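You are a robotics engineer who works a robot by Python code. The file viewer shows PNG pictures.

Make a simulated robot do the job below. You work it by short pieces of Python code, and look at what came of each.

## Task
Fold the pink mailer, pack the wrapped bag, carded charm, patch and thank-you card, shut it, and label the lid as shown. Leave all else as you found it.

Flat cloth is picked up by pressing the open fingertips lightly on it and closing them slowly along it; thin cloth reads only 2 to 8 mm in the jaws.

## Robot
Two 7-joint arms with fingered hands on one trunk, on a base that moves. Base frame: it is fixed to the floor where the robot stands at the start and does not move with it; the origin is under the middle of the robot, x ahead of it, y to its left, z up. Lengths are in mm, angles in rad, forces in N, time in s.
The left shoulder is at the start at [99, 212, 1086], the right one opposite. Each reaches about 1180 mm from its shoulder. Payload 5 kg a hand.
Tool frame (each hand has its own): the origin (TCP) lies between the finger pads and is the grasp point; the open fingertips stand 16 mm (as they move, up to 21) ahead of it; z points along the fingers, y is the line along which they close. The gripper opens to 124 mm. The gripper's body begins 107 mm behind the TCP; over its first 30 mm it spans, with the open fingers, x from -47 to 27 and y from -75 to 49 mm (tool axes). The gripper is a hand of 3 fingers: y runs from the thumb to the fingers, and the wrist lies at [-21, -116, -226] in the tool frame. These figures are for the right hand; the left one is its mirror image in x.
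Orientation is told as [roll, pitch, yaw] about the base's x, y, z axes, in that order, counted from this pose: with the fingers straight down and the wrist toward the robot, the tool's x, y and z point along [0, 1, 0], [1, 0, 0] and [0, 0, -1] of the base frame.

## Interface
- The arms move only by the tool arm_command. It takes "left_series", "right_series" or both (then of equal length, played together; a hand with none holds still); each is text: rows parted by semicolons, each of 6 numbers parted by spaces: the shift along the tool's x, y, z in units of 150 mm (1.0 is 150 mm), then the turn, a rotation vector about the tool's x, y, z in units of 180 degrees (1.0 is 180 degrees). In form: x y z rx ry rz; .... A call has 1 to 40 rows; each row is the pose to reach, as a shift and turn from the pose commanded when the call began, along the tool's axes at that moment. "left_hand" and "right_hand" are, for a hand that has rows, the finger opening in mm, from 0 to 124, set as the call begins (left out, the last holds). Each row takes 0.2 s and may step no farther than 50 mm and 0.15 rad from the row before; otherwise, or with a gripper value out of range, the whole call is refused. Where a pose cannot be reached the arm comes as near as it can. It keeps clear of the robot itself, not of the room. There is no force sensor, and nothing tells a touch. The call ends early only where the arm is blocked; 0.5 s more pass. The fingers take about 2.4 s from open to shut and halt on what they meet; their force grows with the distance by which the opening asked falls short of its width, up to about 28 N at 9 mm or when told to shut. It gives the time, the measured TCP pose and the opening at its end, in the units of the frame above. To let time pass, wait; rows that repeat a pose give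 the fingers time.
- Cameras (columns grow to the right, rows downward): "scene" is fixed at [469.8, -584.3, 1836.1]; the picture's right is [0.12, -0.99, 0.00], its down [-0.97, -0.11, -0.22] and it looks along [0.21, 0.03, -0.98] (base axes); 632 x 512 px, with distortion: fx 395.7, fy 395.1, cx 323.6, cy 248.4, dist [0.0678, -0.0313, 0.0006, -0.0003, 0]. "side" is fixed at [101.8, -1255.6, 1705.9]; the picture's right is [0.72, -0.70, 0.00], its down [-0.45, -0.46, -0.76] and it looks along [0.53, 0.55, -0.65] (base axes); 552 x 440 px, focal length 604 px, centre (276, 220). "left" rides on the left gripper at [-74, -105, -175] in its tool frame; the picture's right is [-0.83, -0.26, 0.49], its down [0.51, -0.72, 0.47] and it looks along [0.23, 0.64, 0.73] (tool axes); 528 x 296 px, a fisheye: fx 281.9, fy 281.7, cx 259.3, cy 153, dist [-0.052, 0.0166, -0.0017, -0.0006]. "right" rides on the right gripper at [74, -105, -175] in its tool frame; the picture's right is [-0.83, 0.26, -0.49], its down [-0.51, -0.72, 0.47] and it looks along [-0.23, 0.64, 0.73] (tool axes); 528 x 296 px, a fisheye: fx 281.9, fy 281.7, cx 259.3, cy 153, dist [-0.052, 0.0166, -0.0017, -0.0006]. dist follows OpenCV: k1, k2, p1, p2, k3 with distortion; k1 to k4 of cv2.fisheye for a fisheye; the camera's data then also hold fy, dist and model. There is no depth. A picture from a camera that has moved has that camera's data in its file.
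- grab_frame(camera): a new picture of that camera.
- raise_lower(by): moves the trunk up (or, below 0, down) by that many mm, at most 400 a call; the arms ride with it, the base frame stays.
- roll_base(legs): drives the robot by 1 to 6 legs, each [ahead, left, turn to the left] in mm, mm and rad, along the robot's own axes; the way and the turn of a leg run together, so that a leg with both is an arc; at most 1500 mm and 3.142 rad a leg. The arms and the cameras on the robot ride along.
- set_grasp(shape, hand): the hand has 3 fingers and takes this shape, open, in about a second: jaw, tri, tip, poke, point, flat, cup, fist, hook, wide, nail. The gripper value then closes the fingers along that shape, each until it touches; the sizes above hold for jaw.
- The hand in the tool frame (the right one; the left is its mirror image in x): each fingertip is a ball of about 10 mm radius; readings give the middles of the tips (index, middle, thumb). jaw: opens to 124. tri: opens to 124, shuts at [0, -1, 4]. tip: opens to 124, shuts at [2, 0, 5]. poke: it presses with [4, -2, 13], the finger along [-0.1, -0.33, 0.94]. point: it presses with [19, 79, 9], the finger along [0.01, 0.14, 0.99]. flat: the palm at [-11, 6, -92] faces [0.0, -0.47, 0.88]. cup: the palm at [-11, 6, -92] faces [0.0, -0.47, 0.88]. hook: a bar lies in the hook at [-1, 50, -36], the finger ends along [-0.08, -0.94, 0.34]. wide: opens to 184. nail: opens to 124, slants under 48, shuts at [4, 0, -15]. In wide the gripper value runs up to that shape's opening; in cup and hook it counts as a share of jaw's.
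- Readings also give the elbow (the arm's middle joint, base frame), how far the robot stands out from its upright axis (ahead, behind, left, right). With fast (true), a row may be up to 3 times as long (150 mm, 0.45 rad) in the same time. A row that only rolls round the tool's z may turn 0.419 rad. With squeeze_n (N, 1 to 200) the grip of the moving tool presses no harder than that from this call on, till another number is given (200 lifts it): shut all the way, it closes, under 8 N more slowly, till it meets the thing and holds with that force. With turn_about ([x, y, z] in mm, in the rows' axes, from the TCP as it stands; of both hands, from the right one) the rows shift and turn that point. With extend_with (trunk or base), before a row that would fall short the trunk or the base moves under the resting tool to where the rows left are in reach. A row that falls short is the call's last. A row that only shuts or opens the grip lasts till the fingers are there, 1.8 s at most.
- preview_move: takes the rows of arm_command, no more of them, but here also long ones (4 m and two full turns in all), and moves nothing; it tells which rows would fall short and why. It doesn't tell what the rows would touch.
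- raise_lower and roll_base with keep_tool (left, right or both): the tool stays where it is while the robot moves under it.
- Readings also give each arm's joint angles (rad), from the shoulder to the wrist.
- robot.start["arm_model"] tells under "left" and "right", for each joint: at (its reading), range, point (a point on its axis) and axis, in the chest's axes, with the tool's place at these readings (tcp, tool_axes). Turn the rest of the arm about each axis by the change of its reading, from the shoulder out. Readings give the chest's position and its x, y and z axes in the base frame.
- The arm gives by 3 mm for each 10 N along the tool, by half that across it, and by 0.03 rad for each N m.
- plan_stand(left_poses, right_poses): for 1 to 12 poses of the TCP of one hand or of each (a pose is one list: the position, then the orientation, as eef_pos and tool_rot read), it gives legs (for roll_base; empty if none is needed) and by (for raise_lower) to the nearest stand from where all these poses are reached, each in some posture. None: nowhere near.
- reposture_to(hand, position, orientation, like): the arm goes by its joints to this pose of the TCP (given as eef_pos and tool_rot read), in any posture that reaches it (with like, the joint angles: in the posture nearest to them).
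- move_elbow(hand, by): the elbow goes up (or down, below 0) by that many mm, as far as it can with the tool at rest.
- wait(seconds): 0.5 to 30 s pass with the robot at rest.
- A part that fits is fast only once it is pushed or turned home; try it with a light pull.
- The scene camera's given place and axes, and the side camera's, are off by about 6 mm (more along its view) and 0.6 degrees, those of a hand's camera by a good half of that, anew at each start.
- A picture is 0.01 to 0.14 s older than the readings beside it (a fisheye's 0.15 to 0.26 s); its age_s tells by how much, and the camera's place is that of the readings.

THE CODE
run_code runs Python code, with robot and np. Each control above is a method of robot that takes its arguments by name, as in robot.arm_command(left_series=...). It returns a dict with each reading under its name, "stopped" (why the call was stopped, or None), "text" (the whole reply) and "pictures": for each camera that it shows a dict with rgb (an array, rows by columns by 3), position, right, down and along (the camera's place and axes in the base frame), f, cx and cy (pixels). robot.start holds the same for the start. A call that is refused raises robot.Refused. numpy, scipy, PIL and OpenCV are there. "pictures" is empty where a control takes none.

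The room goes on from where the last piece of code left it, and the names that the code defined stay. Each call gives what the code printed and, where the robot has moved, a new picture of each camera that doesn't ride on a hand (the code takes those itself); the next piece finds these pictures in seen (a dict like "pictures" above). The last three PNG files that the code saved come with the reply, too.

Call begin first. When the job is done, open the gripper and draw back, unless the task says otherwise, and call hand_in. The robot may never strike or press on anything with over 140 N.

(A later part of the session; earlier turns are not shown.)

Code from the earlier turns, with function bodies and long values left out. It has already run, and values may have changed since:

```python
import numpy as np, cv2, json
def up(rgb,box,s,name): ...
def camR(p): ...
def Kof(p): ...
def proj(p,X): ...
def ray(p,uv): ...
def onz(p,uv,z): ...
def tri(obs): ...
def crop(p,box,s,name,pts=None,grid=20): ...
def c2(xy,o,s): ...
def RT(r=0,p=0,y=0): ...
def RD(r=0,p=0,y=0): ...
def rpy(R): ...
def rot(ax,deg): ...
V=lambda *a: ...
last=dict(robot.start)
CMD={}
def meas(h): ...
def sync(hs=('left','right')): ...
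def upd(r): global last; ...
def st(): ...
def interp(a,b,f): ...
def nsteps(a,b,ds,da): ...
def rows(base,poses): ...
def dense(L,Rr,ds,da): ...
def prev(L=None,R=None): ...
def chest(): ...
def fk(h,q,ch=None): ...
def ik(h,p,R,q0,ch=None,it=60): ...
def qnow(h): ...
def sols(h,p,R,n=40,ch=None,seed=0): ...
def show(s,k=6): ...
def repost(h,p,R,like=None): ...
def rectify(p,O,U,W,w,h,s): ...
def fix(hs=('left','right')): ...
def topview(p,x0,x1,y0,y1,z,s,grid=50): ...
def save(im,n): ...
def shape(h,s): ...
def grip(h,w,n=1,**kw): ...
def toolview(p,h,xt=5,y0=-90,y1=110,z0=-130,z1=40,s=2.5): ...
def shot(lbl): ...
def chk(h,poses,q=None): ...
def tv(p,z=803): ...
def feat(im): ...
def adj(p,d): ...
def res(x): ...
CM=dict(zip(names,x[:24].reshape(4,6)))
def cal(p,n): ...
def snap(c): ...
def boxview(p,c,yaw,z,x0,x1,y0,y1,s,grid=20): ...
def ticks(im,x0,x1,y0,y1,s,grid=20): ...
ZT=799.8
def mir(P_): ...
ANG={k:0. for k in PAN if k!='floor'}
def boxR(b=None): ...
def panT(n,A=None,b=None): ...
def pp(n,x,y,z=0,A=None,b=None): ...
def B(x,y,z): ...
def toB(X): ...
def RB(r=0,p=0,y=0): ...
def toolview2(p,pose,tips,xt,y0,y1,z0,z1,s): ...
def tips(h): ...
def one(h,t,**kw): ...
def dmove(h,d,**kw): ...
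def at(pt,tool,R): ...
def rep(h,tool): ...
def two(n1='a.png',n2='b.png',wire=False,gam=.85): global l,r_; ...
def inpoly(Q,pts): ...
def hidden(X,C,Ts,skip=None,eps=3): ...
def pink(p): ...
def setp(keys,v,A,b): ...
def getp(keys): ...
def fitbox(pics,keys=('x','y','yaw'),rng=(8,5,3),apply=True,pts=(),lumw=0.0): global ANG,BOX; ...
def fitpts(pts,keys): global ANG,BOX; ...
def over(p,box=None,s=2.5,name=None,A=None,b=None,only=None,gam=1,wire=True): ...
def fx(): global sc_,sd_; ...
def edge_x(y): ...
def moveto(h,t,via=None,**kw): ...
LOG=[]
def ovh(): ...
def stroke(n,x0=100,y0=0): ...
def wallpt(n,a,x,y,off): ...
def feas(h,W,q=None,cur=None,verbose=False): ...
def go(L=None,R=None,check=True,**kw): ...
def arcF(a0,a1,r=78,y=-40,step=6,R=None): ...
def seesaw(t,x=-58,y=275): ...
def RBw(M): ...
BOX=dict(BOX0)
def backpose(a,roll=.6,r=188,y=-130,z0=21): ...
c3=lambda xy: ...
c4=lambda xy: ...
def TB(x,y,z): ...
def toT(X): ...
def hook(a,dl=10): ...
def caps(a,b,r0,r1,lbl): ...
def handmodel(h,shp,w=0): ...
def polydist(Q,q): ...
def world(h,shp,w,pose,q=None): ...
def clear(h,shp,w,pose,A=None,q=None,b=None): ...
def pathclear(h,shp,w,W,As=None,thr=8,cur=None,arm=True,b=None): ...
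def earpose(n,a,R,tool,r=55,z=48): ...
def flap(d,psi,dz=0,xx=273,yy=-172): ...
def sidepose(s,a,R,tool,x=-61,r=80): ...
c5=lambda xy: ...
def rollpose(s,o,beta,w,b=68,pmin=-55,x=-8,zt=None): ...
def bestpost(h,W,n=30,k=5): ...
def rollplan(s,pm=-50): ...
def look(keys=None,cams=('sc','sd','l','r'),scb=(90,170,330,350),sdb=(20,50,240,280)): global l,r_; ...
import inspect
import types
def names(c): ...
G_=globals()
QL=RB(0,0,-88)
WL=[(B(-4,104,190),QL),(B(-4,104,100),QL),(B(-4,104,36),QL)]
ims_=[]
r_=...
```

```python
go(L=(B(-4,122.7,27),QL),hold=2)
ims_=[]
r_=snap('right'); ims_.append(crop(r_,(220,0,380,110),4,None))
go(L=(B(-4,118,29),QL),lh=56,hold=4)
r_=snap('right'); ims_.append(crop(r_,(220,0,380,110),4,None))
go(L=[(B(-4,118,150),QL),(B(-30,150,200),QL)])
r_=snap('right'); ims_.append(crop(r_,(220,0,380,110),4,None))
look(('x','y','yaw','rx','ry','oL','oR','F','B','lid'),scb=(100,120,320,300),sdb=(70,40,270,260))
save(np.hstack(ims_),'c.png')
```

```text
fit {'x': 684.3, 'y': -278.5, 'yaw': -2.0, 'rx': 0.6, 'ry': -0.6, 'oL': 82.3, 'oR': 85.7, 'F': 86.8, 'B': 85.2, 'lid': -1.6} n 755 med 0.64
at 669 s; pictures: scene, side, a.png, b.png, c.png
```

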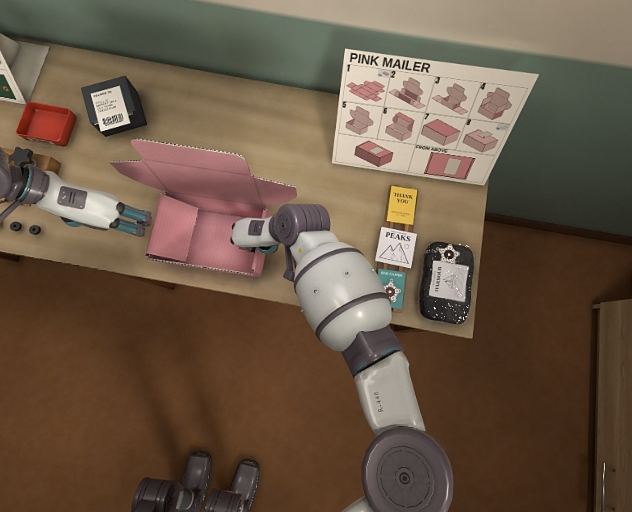

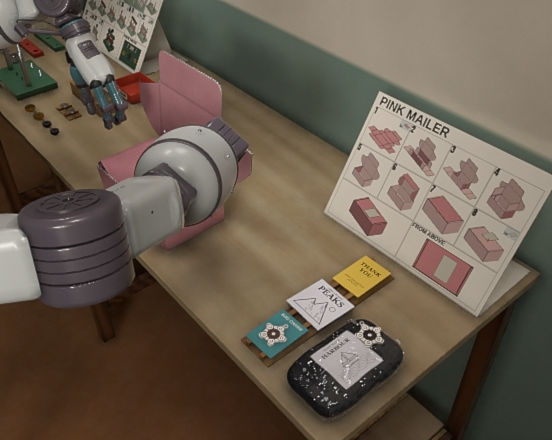

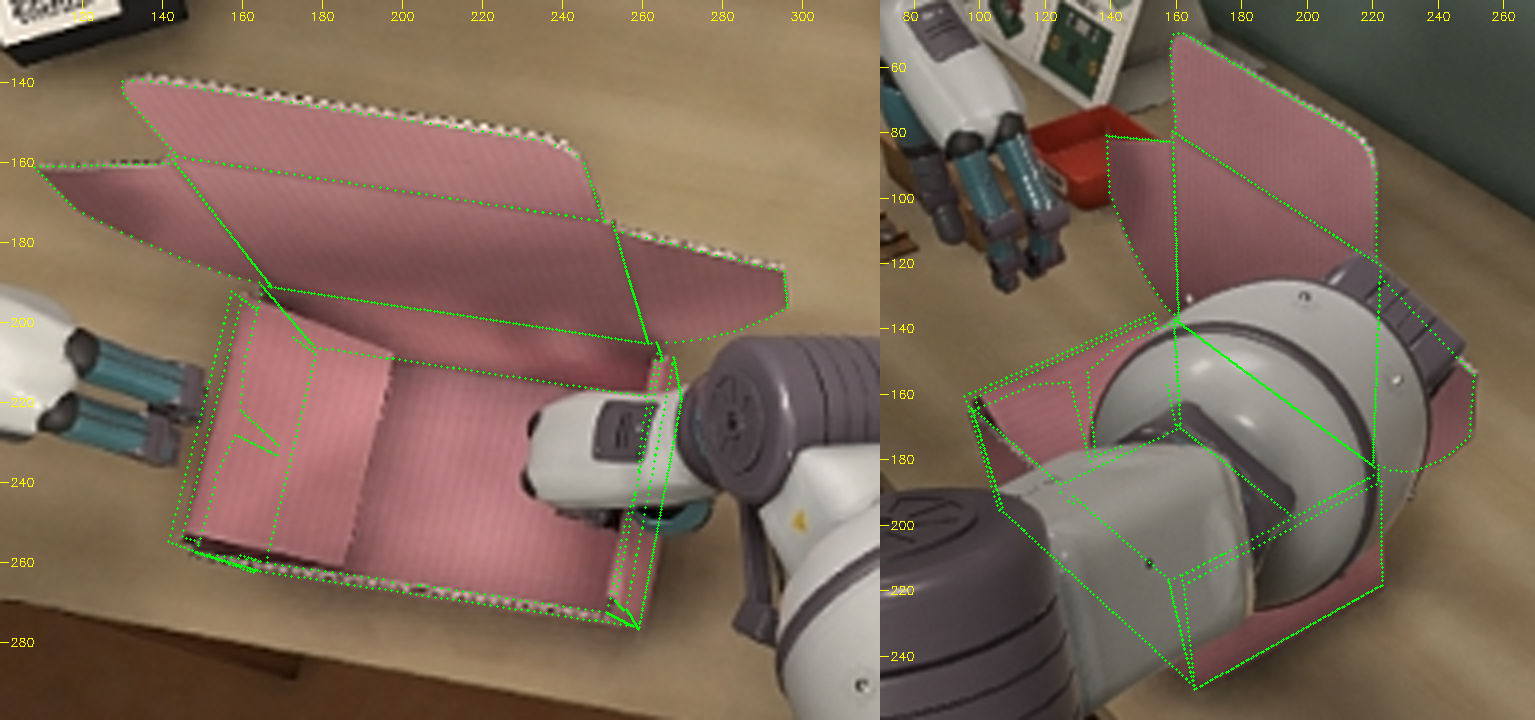

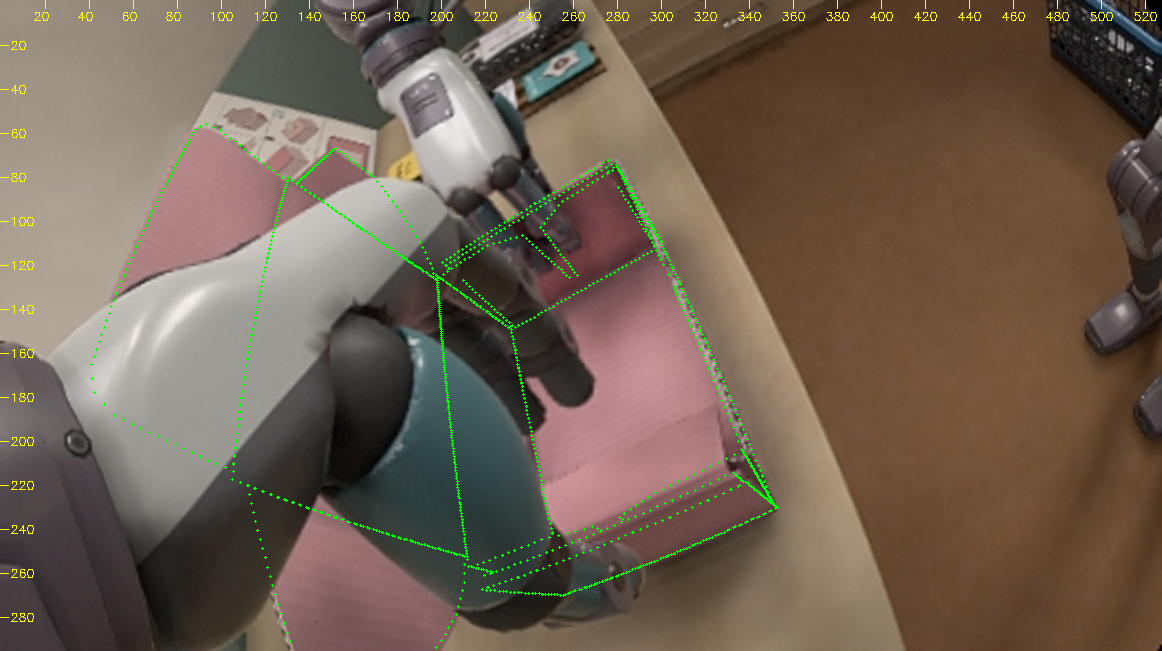

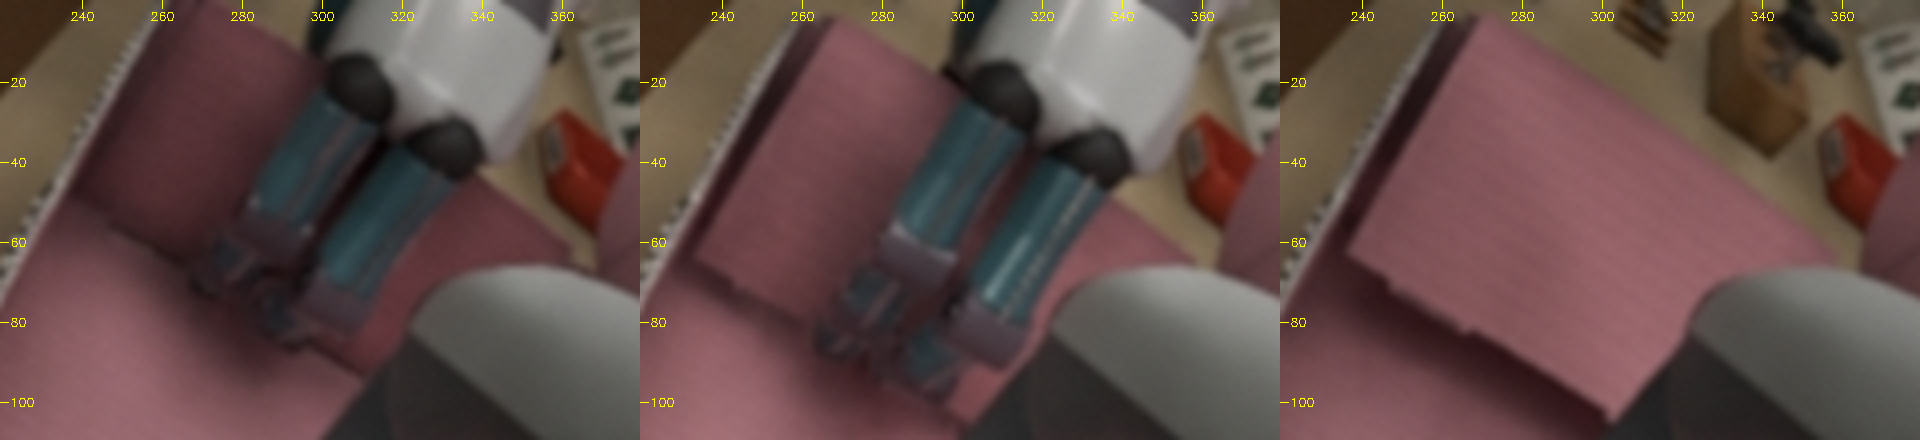

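```python
import re,json
def parse(e):
    d={}
    for ln in str(e).split('\n'):
        if ':' in ln:
            k,v=ln.split(':',1)
            try: d[k]=json.loads(v)
            except: d[k]=v.strip()
    return d
for e in LOG[-62:]:
    d=parse(e)
    if 'left_eef_pos' not in d: continue
    s='%.1f'%d['clock']
    for h in('left','right'):
        p_=np.array(d[h+'_eef_pos'])-V(0,0,ZT); ft=np.array(d[h+'_fingertips'])
        s+=' | %s %s %s gap%.0f'%(h[0],np.round(p_).astype(int).tolist(),np.round(np.degrees(d[h+'_tool_rot'])).astype(int).tolist(),ft[:2,1].mean()-ft[2,1]-20)
    print(s)
```

```text
558.2 | l [418, 144, 203] [0, -15, -27] gap-23 | r [592, -327, 21] [0, -3, 23] gap18
564.5 | l [598, 49, 95] [0, -51, -92] gap75 | r [593, -327, 20] [0, -3, 23] gap19
565.1 | l [599, 51, 94] [0, -49, -93] gap75 | r [592, -327, 20] [0, -3, 23] gap19
571.5 | l [591, -159, 115] [0, -44, -92] gap75 | r [592, -327, 20] [0, -3, 23] gap19
573.3 | l [589, -171, 102] [0, -24, -92] gap75 | r [591, -327, 22] [0, -3, 23] gap19
574.6 | l [593, -171, 97] [0, -14, -92] gap64 | r [591, -327, 22] [0, -3, 23] gap19
575.7 | l [589, -172, 87] [0, -7, -92] gap65 | r [591, -327, 22] [0, -3, 23] gap19
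576.8 | l [592, -168, 79] [0, -1, -92] gap56 | r [591, -327, 20] [0, -3, 23] gap18
578.1 | l [590, -167, 66] [1, 1, -92] gap54 | r [591, -326, 21] [0, -3, 23] gap19
579.4 | l [591, -165, 55] [0, 2, -93] gap39 | r [592, -328, 20] [0, -3, 23] gap20
580.8 | l [589, -161, 44] [0, 2, -92] gap33 | r [591, -328, 21] [0, -3, 23] gap18
581.9 | l [592, -154, 42] [0, 2, -92] gap22 | r [591, -327, 20] [0, -3, 23] gap18
582.9 | l [592, -150, 39] [0, 2, -92] gap11 | r [591, -326, 21] [0, -3, 23] gap18
583.8 | l [592, -148, 41] [0, 0, -93] gap6 | r [591, -326, 21] [0, -3, 23] gap18
584.5 | l [592, -148, 41] [0, 0, -93] gap6 | r [591, -326, 21] [0, -3, 23] gap18
586.1 | l [593, -147, 36] [0, 0, -93] gap31 | r [592, -326, 21] [0, -3, 23] gap18
587.4 | l [593, -147, 36] [0, 0, -93] gap51 | r [592, -326, 21] [0, -3, 23] gap19
589.9 | l [552, -101, 206] [0, 5, -73] gap51 | r [592, -326, 21] [0, -3, 23] gap19
593.6 | l [554, -101, 206] [0, 5, -73] gap51 | r [461, -600, 280] [0, -10, 32] gap18
595.0 | l [478, 9, 258] [0, 0, -62] gap51 | r [459, -600, 280] [0, -10, 32] gap18
603.4 | l [594, -214, 34] [0, -3, -28] gap19 | r [459, -601, 280] [0, -10, 32] gap18
604.1 | l [594, -217, 31] [0, -3, -27] gap19 | r [460, -601, 280] [0, -10, 32] gap18
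605.3 | l [595, -220, 20] [0, -3, -27] gap17 | r [458, -601, 281] [0, -10, 32] gap18
606.9 | l [594, -219, 21] [0, -3, -27] gap19 | r [446, -670, 281] [0, -10, 32] gap18
613.4 | l [595, -219, 20] [0, -3, -27] gap19 | r [571, -596, 103] [0, -43, 87] gap75
614.0 | l [595, -220, 22] [0, -3, -27] gap19 | r [573, -596, 100] [0, -43, 87] gap75
618.8 | l [595, -220, 21] [0, -3, -27] gap19 | r [578, -422, 144] [0, -43, 87] gap75
621.5 | l [595, -220, 21] [0, -3, -27] gap19 | r [582, -382, 118] [0, -43, 87] gap75
623.4 | l [595, -220, 22] [0, -3, -27] gap19 | r [582, -371, 101] [0, -24, 88] gap75
624.7 | l [595, -220, 21] [0, -3, -27] gap19 | r [581, -372, 95] [0, -14, 87] gap64
625.8 | l [595, -220, 21] [0, -3, -27] gap19 | r [582, -368, 89] [0, -6, 87] gap66
627.1 | l [595, -220, 21] [0, -3, -27] gap19 | r [579, -373, 78] [0, -1, 87] gap55
628.5 | l [595, -220, 21] [0, -3, -27] gap19 | r [583, -378, 66] [0, 1, 88] gap51
629.5 | l [595, -220, 21] [0, -3, -27] gap19 | r [580, -381, 55] [0, 2, 87] gap37
630.7 | l [594, -220, 21] [0, -3, -27] gap19 | r [581, -387, 49] [0, 3, 87] gap31
631.7 | l [596, -219, 20] [0, -3, -27] gap18 | r [581, -391, 44] [0, 2, 87] gap15
632.6 | l [594, -220, 20] [0, -3, -27] gap19 | r [581, -390, 41] [0, 2, 88] gap16
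633.6 | l [595, -217, 20] [0, -3, -27] gap19 | r [580, -396, 38] [0, 0, 87] gap3
634.5 | l [595, -217, 20] [0, -3, -28] gap19 | r [580, -396, 39] [0, 0, 87] gap3
636.2 | l [596, -217, 21] [0, -3, -27] gap19 | r [581, -395, 28] [0, 0, 87] gap30
637.7 | l [595, -217, 20] [0, -3, -27] gap18 | r [581, -395, 28] [0, 0, 87] gap51
640.9 | l [595, -217, 20] [0, -3, -27] gap19 | r [526, -493, 212] [0, 0, 78] gap51
642.3 | l [595, -217, 20] [0, -3, -27] gap19 | r [576, -398, 169] [0, 0, 86] gap45
642.9 | l [595, -217, 20] [0, -3, -27] gap19 | r [577, -397, 169] [0, 0, 86] gap45
644.7 | l [594, -218, 21] [0, -3, -27] gap18 | r [576, -396, 68] [0, 0, 85] gap45
646.8 | l [594, -218, 21] [0, -3, -27] gap18 | r [578, -394, 68] [0, 0, 85] gap4
649.1 | l [516, -155, 230] [0, 0, -27] gap19 | r [577, -397, 68] [0, 0, 85] gap4
651.2 | l [516, -155, 230] [0, 0, -27] gap19 | r [667, -402, 68] [0, -1, 83] gap4
653.5 | l [675, -175, 187] [0, 0, -88] gap112 | r [667, -402, 68] [0, 0, 83] gap4
654.0 | l [675, -176, 191] [0, -1, -88] gap112 | r [667, -402, 68] [0, 0, 83] gap4
655.4 | l [676, -175, 37] [0, 0, -88] gap112 | r [667, -402, 67] [0, 0, 83] gap4
656.5 | l [675, -178, 35] [0, 0, -88] gap78 | r [667, -402, 67] [0, 0, 83] gap4
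658.5 | l [676, -166, 35] [0, 1, -88] gap43 | r [668, -400, 69] [0, -1, 83] gap5
659.3 | l [675, -162, 36] [0, 1, -88] gap42 | r [667, -399, 68] [0, -1, 83] gap5
660.0 | l [675, -165, 29] [0, 0, -88] gap42 | r [667, -399, 68] [0, -1, 83] gap5
661.7 | l [677, -165, 27] [0, 0, -88] gap55 | r [667, -399, 69] [0, 0, 83] gap5
662.4 | l [676, -167, 45] [0, 0, -88] gap53 | r [666, -402, 68] [0, -1, 83] gap6
663.9 | l [675, -158, 37] [0, 0, -88] gap21 | r [667, -403, 66] [0, 0, 83] gap5
665.4 | l [677, -155, 31] [0, 0, -88] gap4 | r [667, -403, 68] [0, 0, 83] gap5
666.1 | l [676, -156, 28] [0, 0, -88] gap4 | r [667, -403, 68] [0, 0, 83] gap4
667.6 | l [676, -163, 30] [0, 0, -88] gap60 | r [668, -403, 67] [0, 0, 83] gap6
669.3 | l [650, -129, 200] [0, 0, -88] gap56 | r [667, -402, 67] [0, 0, 83] gap4
at 669 s; pictures: none, as the robot has not moved
```

```python
ANG.update(oL=82,rL=80,iL=57); BOX['rx']=0; BOX['ry']=0
QL=RB(0,0,-89)
go(L=(B(-4,104,170),QL),lh=90); fix(['left'])
ims_=[]
seq=[(84,106,100),(70,106,84),(56,107,72),(44,110,60),(30,115,50),(18,120,43),(8,122.5,38),(0,123,34)]
for i,(w,y,z) in enumerate(seq):
    go(L=(B(-4,y,z),QL),lh=w,hold=2,squeeze_n=28)
    print(w,np.round([toB(t) for t in tips('left')],1).tolist())
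    if i>=2: r_=snap('right'); ims_.append(crop(r_,(220,0,380,110),4,None))
save(np.vstack([np.hstack(ims_[:3]),np.hstack(ims_[3:6])]),'a.png')
ANG.update(oL=90,rL=90,iL=90)
l=snap('left'); over(l,None,2.2,'b.png',gam=.8)
```

```text
84 [[-10.4, 55.5, 95.1], [12.1, 56.2, 95.6], [-5.1, 160.3, 96.1]]
70 [[-11.0, 63.3, 78.1], [12.2, 62.2, 77.5], [-4.7, 150.5, 79.1]]
56 [[-10.5, 71.0, 66.9], [13.1, 70.3, 66.9], [-3.0, 147.3, 68.9]]
44 [[-12.2, 80.8, 55.9], [12.1, 79.1, 56.0], [-4.3, 141.5, 57.3]]
30 [[-10.8, 99.5, 49.0], [12.7, 95.2, 50.0], [-2.4, 133.6, 51.7]]
18 [[-10.1, 108.9, 42.9], [13.0, 105.0, 42.4], [-2.8, 133.6, 45.0]]
8 [[-10.9, 109.2, 39.2], [12.7, 107.6, 39.8], [-2.4, 133.3, 41.5]]
0 [[-11.0, 109.2, 39.0], [12.7, 107.8, 39.5], [-2.4, 133.5, 41.1]]
at 680 s; pictures: scene, side, a.png, b.png
```

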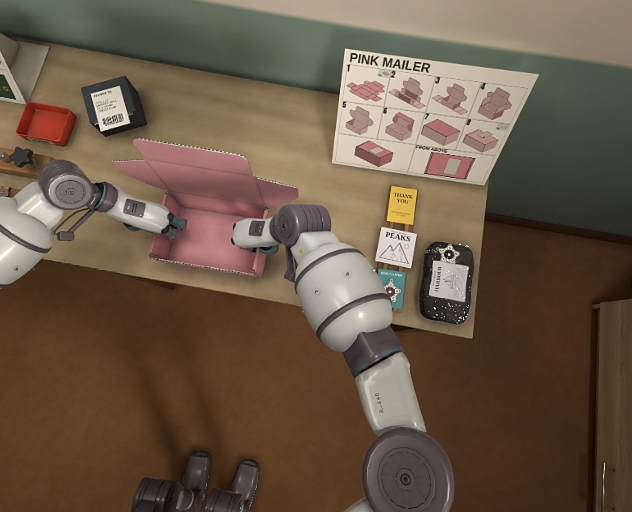

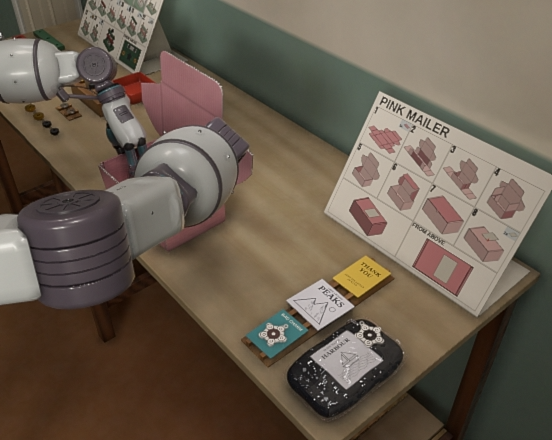

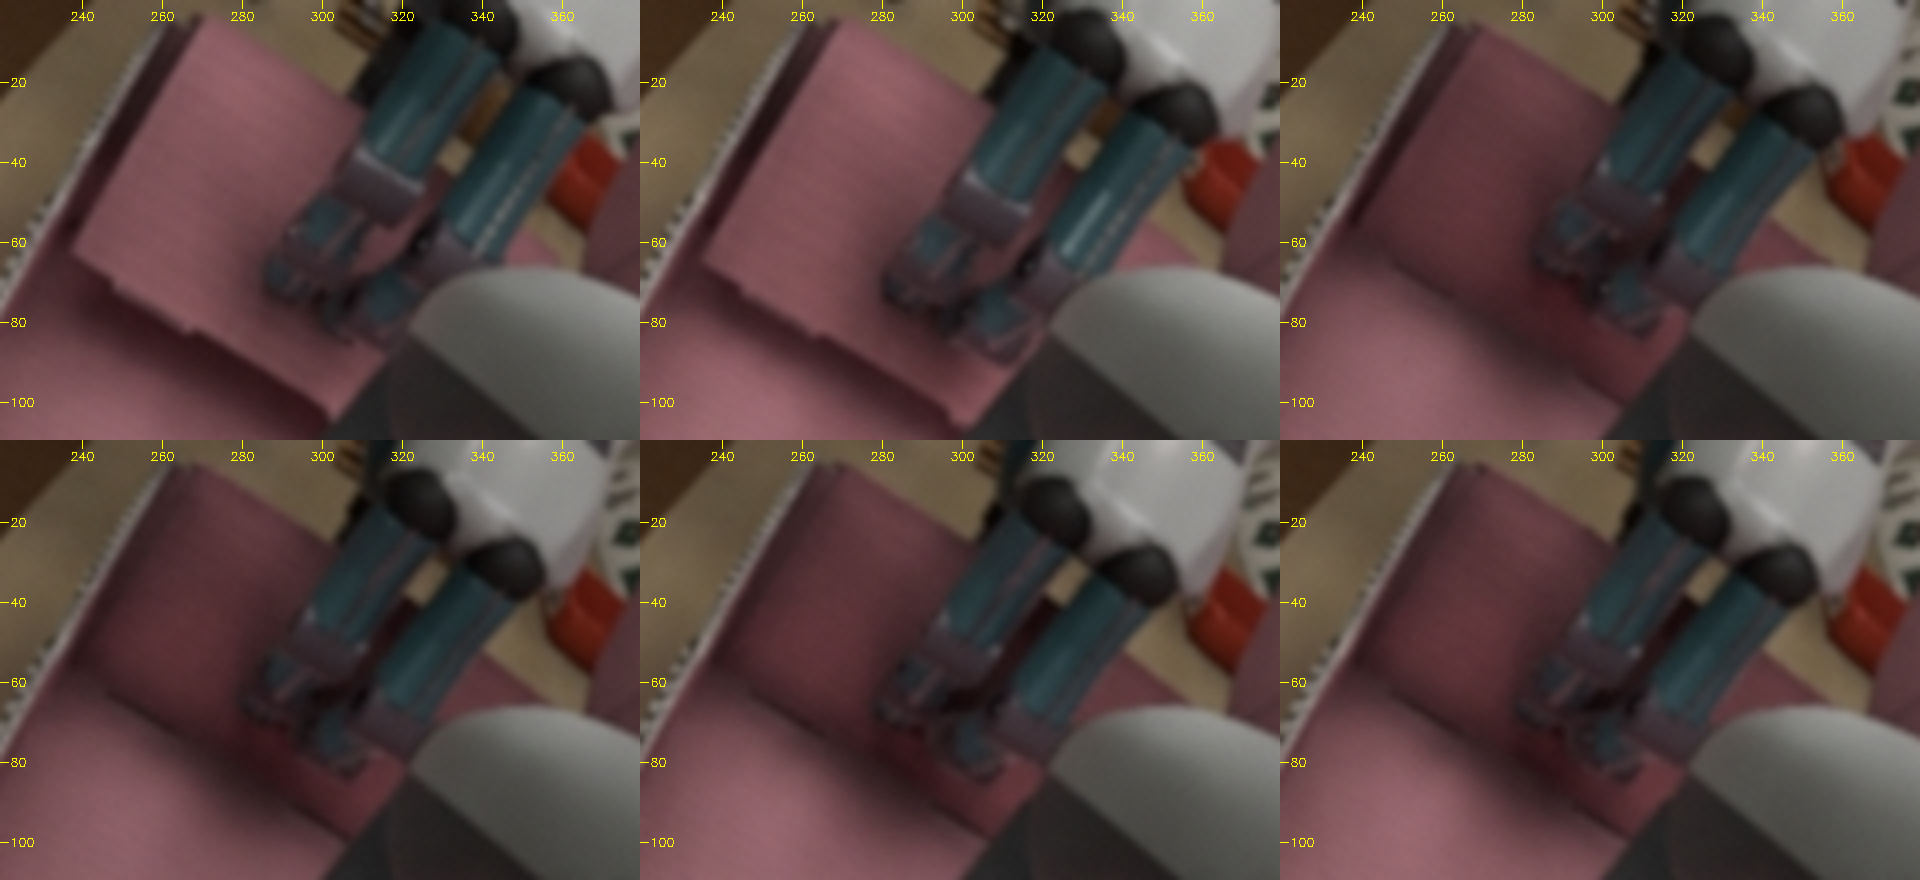

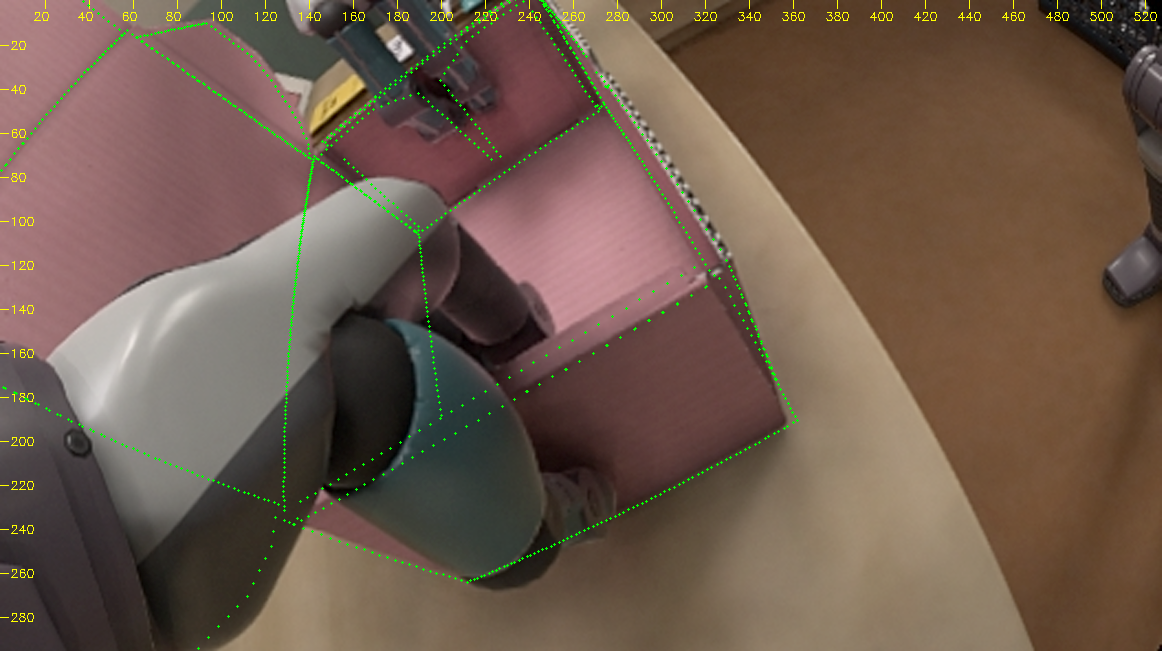

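```python
ims_=[]
go(L=(B(-4,123,34),QL),lh=16,hold=3); r_=snap('right'); ims_.append(crop(r_,(220,0,380,110),4,None))
go(L=(B(-4,122,34),QL),lh=50,hold=4); r_=snap('right'); ims_.append(crop(r_,(220,0,380,110),4,None))
upd(robot.wait(seconds=2)); r_=snap('right'); ims_.append(crop(r_,(220,0,380,110),4,None))
save(np.hstack(ims_),'a.png')
```

```text
at 685 s; pictures: scene, side, a.png
```

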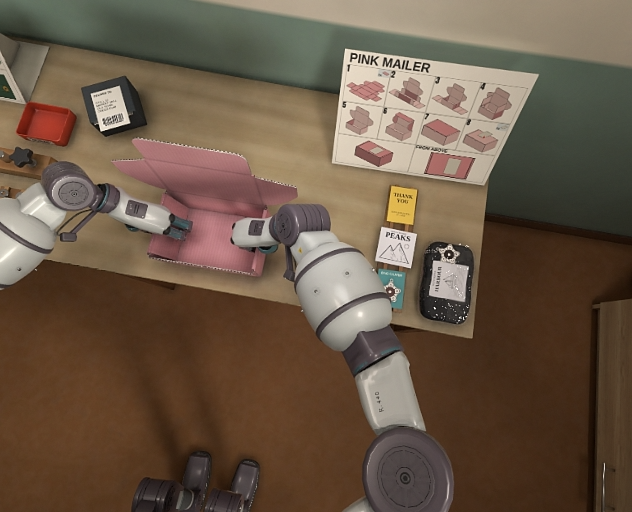

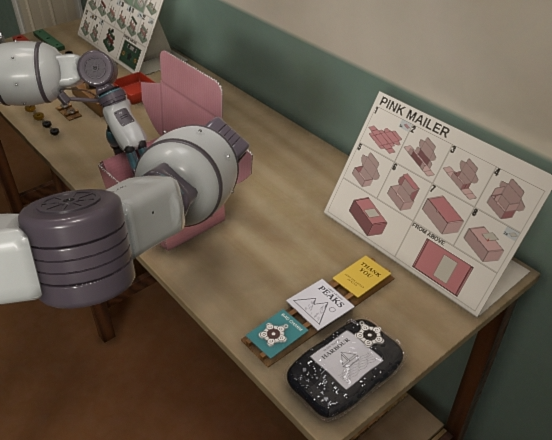

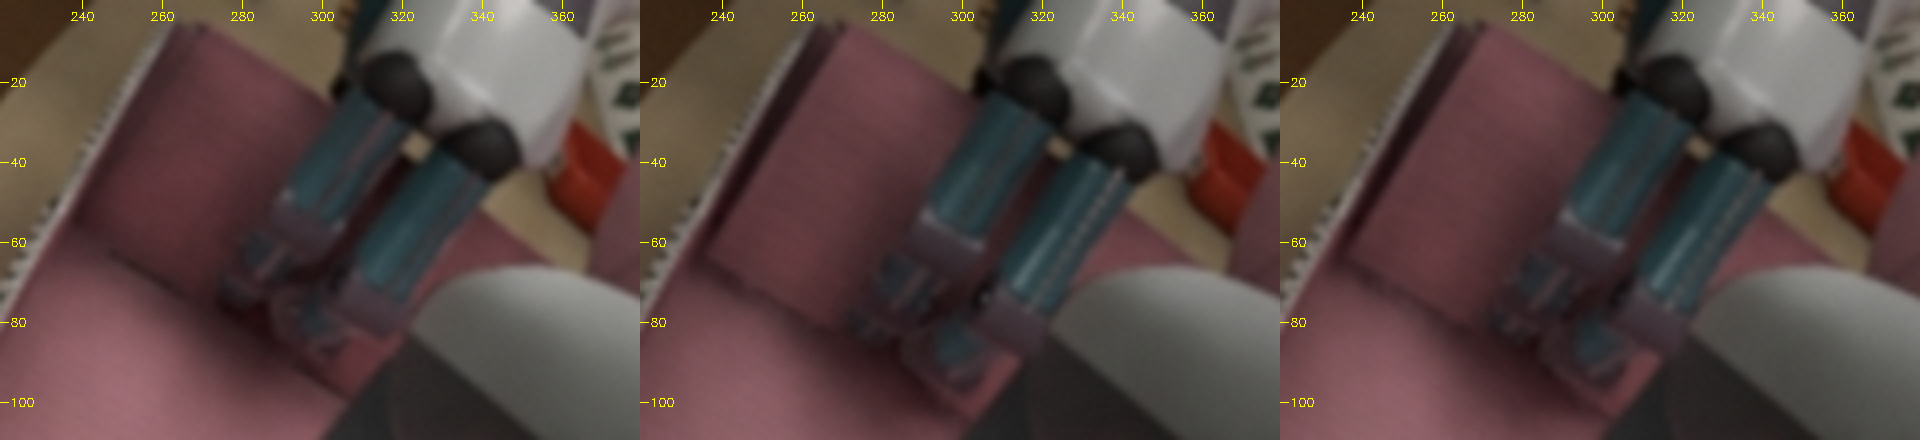

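```python
ANG.update(oL=84,rL=70,iL=65)
go(L=(B(-4,112,36),QL),lh=70,hold=1)
go(L=[(B(-4,112,150),QL),(B(-30,150,200),QL)])
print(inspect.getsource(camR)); print(CM if len(str(CM))<1500 else '')
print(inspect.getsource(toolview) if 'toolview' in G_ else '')
```

```text
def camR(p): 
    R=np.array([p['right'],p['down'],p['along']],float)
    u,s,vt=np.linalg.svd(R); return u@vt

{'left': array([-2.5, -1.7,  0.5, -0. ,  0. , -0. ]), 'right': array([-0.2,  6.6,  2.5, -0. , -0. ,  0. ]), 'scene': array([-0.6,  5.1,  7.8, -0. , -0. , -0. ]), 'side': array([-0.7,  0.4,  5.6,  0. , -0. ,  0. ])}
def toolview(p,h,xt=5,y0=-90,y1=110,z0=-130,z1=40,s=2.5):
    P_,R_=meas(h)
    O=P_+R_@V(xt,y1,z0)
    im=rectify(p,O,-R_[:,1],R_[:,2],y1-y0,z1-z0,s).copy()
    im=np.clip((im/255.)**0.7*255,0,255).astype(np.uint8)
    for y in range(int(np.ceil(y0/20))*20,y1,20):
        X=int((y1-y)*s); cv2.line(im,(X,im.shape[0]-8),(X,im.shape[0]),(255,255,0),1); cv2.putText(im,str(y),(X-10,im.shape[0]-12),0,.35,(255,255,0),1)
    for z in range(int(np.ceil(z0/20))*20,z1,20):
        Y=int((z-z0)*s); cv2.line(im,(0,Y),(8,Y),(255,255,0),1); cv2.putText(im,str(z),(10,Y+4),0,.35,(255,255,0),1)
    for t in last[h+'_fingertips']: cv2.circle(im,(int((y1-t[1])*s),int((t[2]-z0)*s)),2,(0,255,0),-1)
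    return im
at 688 s; pictures: scene, side
```

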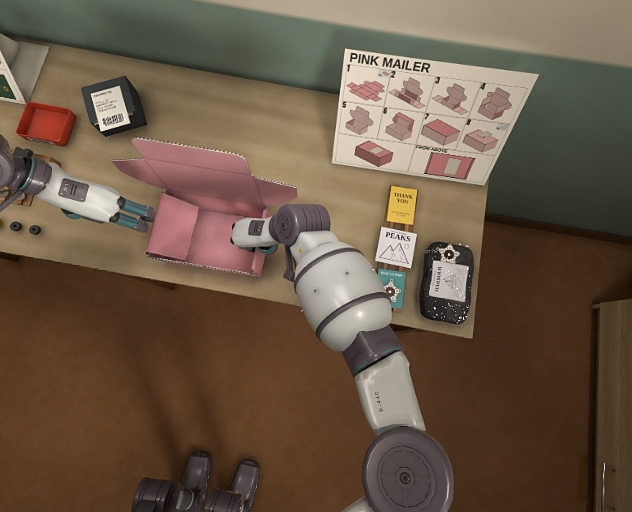

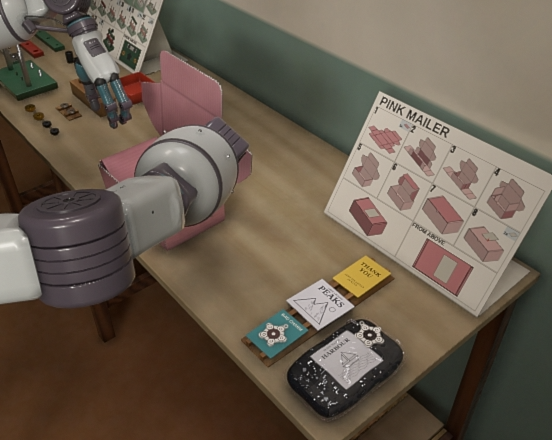

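```python
from scipy.spatial.transform import Rotation as Rot_
CAMT={'left':(V(-74,-105,-175),np.array([[-0.83,-0.26,0.49],[0.51,-0.72,0.47],[0.23,0.64,0.73]])),
      'right':(V(74,-105,-175),np.array([[-0.83,0.26,-0.49],[-0.51,-0.72,0.47],[-0.23,0.64,0.73]]))}
def camlook(h,cp,tg,n=3000,w=20,thr=20,k=5,zmin=0,extra=None):
    ct,CR=CAMT[h]; sg=1 if h=='left' else -1; out=[]; rs=np.random.RandomState(0); cur=CMD[h]
    d=(tg-cp)/np.linalg.norm(tg-cp)
    C=[]
    for i in range(n):
        R=RD(rs.uniform(-70,70),rs.uniform(-90,30),rs.uniform(-100,100))
        c=CR@(R.T@d)
        if c[2]<.6: continue
        ax,ay=np.degrees(np.arctan2(sg*c[0],c[2])),np.degrees(np.arctan2(c[1],c[2]))
        if not(12<ax<42 and -22<ay<22): continue
        C.append((np.linalg.norm(Rot_.from_matrix(cur[1].T@R).as_rotvec()),R))
    C.sort(key=lambda x:x[0])
    for a_,R in C:
        p=cp-R@ct
        if p[2]-ZT<zmin: continue
        if extra and not extra(p,R): continue
        if min(clear(h,last[h+'_shape'],w,(p,R),ANG,None,None).values(),default=99)<thr: continue
        q=qnow(h); ok=True; ns=nsteps(cur,(p,R),50,.2)
        for j in range(ns):
            q,o=ik(h,*interp(cur,(p,R),(j+1)/ns),q); ok&=o
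            if not ok: break
        if not ok: continue
        if min(clear(h,last[h+'_shape'],w,(p,R),ANG,q,None).values(),default=99)<thr: continue
        out.append((p,R)); print(np.round(toB(p)),np.round(np.degrees(rpy(R))),np.round(q,2))
        if len(out)>=k: break
    return out
o=camlook('left',B(-175,118,150),B(-60,118,85),zmin=30)
```

```text
[ 32.  64. 114.] [ 55.  -2. -77.] [ 1.6  0.7 -1.3  1.8  0.4 -0.8 -0.2]
[ 40.  87. 141.] [ 60.  -8. -71.] [ 1.6  0.7 -1.2  1.9  0.2 -0.8 -0. ]
[ 41.  95. 149.] [ 56. -18. -67.] [ 1.5  0.8 -1.1  1.9  0.1 -0.7  0.1]
[ 35.  72. 120.] [ 69.  19. -76.] [ 1.8  0.7 -1.5  1.8  0.3 -1.  -0.4]
[ 31.  50. 138.] [ 70.  11. -81.] [ 1.7  0.7 -1.4  1.9  0.3 -0.8 -0.4]
at 688 s; pictures: none, as the robot has not moved
```

```python
print(set(world('left','jaw',20,CMD['left'],None)[2]))
o=camlook('left',B(-185,116,140),B(-60,118,85),zmin=30,extra=lambda p,R:toB(p)[1]>165,n=6000)
```

```text
{np.str_('flange'), np.str_('palm'), np.str_('cam'), np.str_('middle2'), np.str_('indextip'), np.str_('thumb1'), np.str_('thumb2'), np.str_('wrist'), np.str_('thumbtip'), np.str_('middletip'), np.str_('index1'), np.str_('index2'), np.str_('middle1')}
[ 10. 202. 101.] [ 45. -16. -34.] [ 1.6  0.8 -1.4  1.9  0.1 -1.2  0.6]
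[ 15. 199. 129.] [ 62.  -3. -40.] [ 1.8  0.8 -1.5  1.9  0.1 -1.3  0.3]
[ 24. 174. 142.] [ 70.   3. -47.] [ 1.8  0.7 -1.5  1.9  0.  -1.3  0.1]
[ 19. 190. 130.] [ 53. -19. -40.] [ 1.6  0.8 -1.3  1.9 -0.1 -1.2  0.5]
[  7. 208.  98.] [ 42. -20. -30.] [ 1.6  0.8 -1.3  1.9  0.  -1.2  0.7]
at 688 s; pictures: none, as the robot has not moved
```

```python
t_=o[0]
via=(t_[0]+V(-40,0,110),t_[1])
pathclear('left','jaw',20,[via,t_],thr=20)
go(L=[via,t_],lh=20)
l=snap('left')
uv=proj(l,B(-75,118,80))[0].astype(int); print(uv)
bx=(max(uv[0]-100,0),max(uv[1]-80,0),min(uv[0]+100,528),min(uv[1]+120,296))
over(l,bx,5,'a.png',gam=.7,wire=False); over(l,None,2.2,'b.png',gam=.8)
```

```text
left clear: 
[370 124]
at 692 s; pictures: scene, side, a.png, b.png
```

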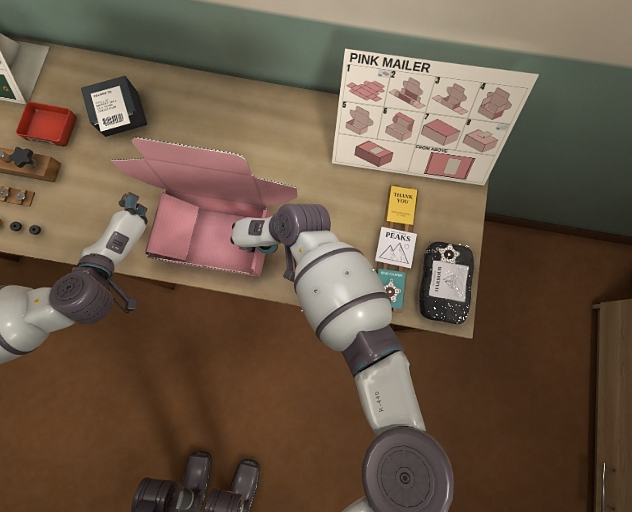

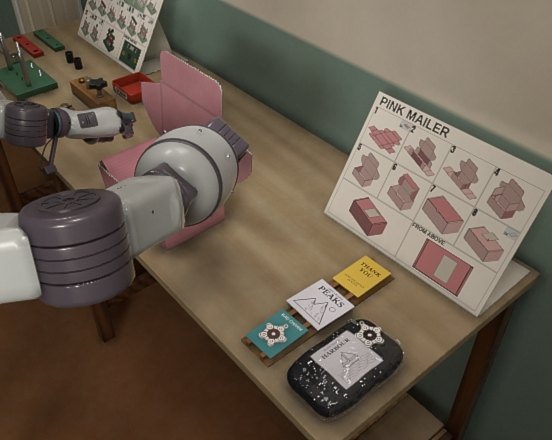

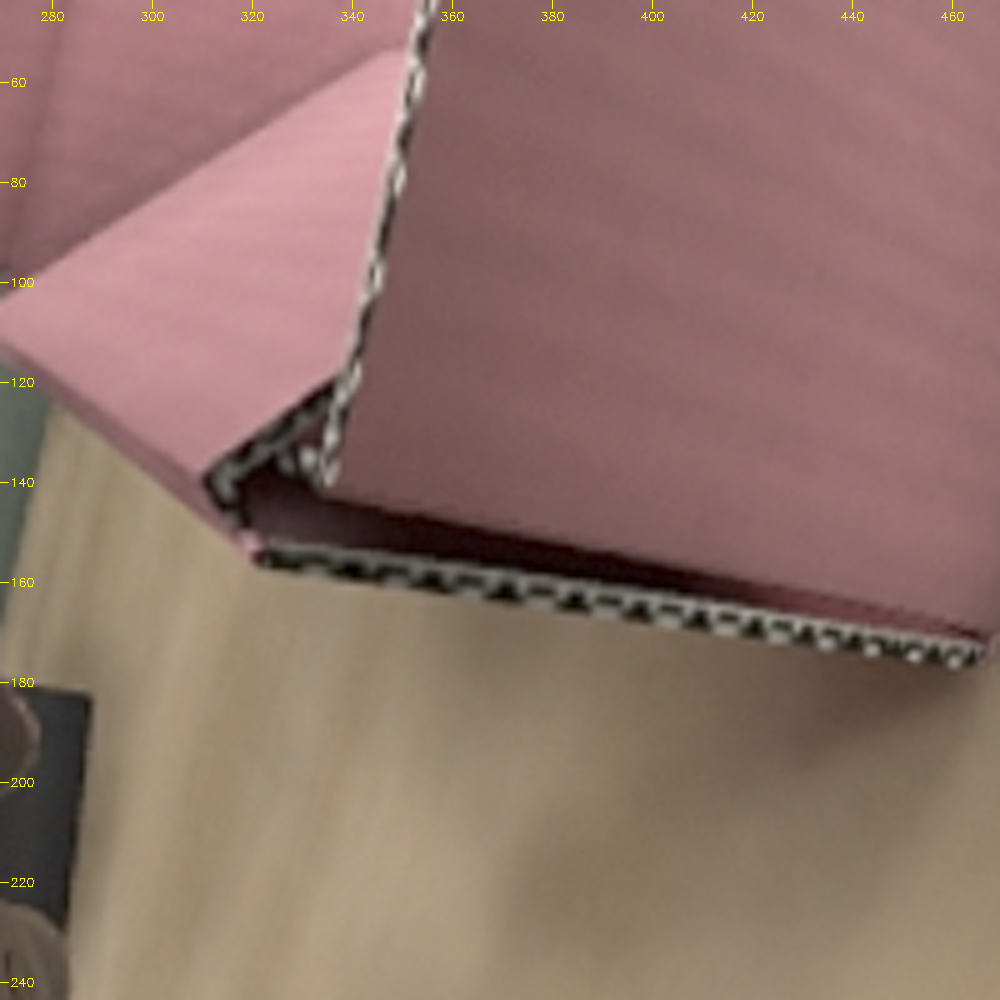

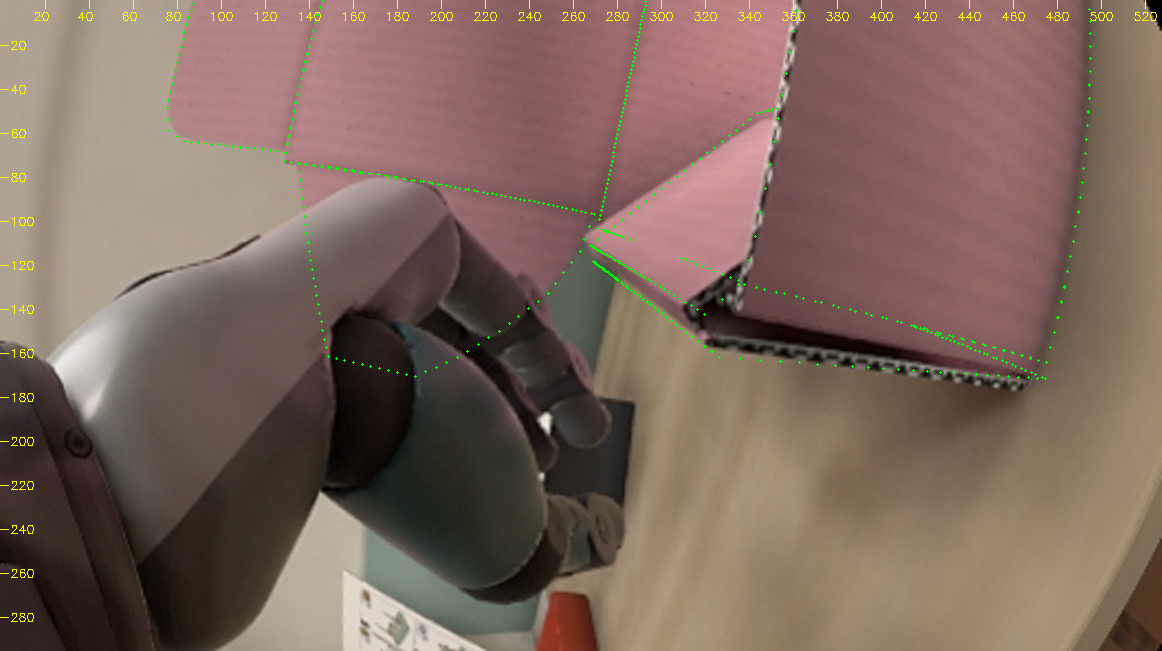

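```python
Rb=rot('z',BOX['yaw'])
def endview(p,x,y0,y1,z0,z1,s=8):
    im=rectify(p,B(x,y1,z1),Rb_()@V(0,-1,0),V(0,0,-1),y1-y0,z1-z0,s).copy()
    im=np.clip((im/255.)**0.7*255,0,255).astype(np.uint8)
    for y in range(int(np.ceil(y0/10))*10,y1,10):
        X=int((y1-y)*s); cv2.line(im,(X,0),(X,8),(255,255,0),1); cv2.putText(im,str(y),(X-12,20),0,.4,(255,255,0),1)
    for z in range(int(np.ceil(z0/10))*10,z1,10):
        Y=int((z1-z)*s); cv2.line(im,(0,Y),(8,Y),(255,255,0),1); cv2.putText(im,str(z),(10,Y+4),0,.4,(255,255,0),1)
    return im
def Rb_(): return rot('z',BOX['yaw'])
save(endview(l,-75,60,160,-10,125),'a.png')
```

```text
at 692 s; pictures: a.png
```

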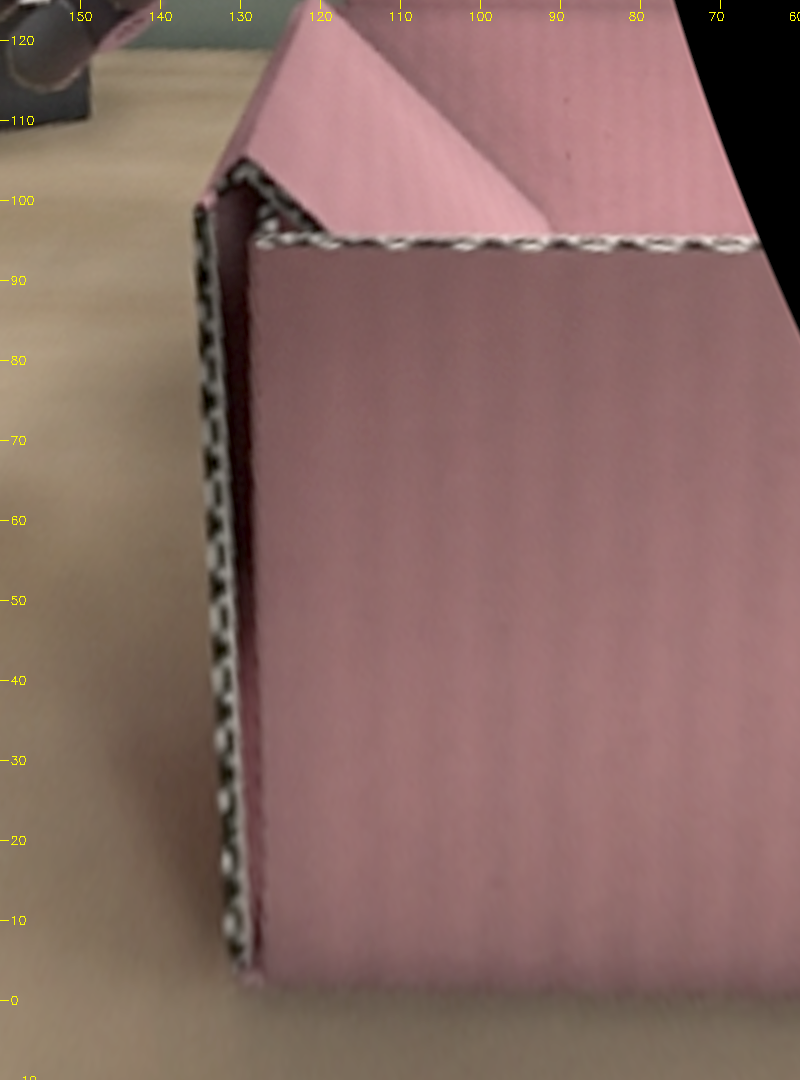

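```python
pr_,Rr_=CMD['right']
go(R=(pr_,Rr_),rh=44,hold=3)
go(R=[(pr_+V(0,0,90),Rr_),(pr_+V(-50,-60,140),Rr_)])
ANG.update(oR=90)
look(('x','y','yaw'),scb=(100,120,320,300),sdb=(70,40,270,260))
st(); print(qnow('right'))
```

```text
fit {'x': 685.2, 'y': -280.0, 'yaw': -2.7} n 607 med 0.82
left [705.8 -75.1 899.1] [ 45.6 -16.3 -33.6] w 21.6 jaw err [ 4.1  1.5 -2.1] 0.4
right [ 615.5 -461.4 1006.8] [ 0.  -0.5 82.9] w 43.2 jaw err [ 0.4  1.3 -1.5] 0.5
t 697.4 stopped None
[ 2.4  0.8 -2.   1.5 -0.8  1.   2.1]
at 697 s; pictures: scene, side, a.png, b.png, c.png
```

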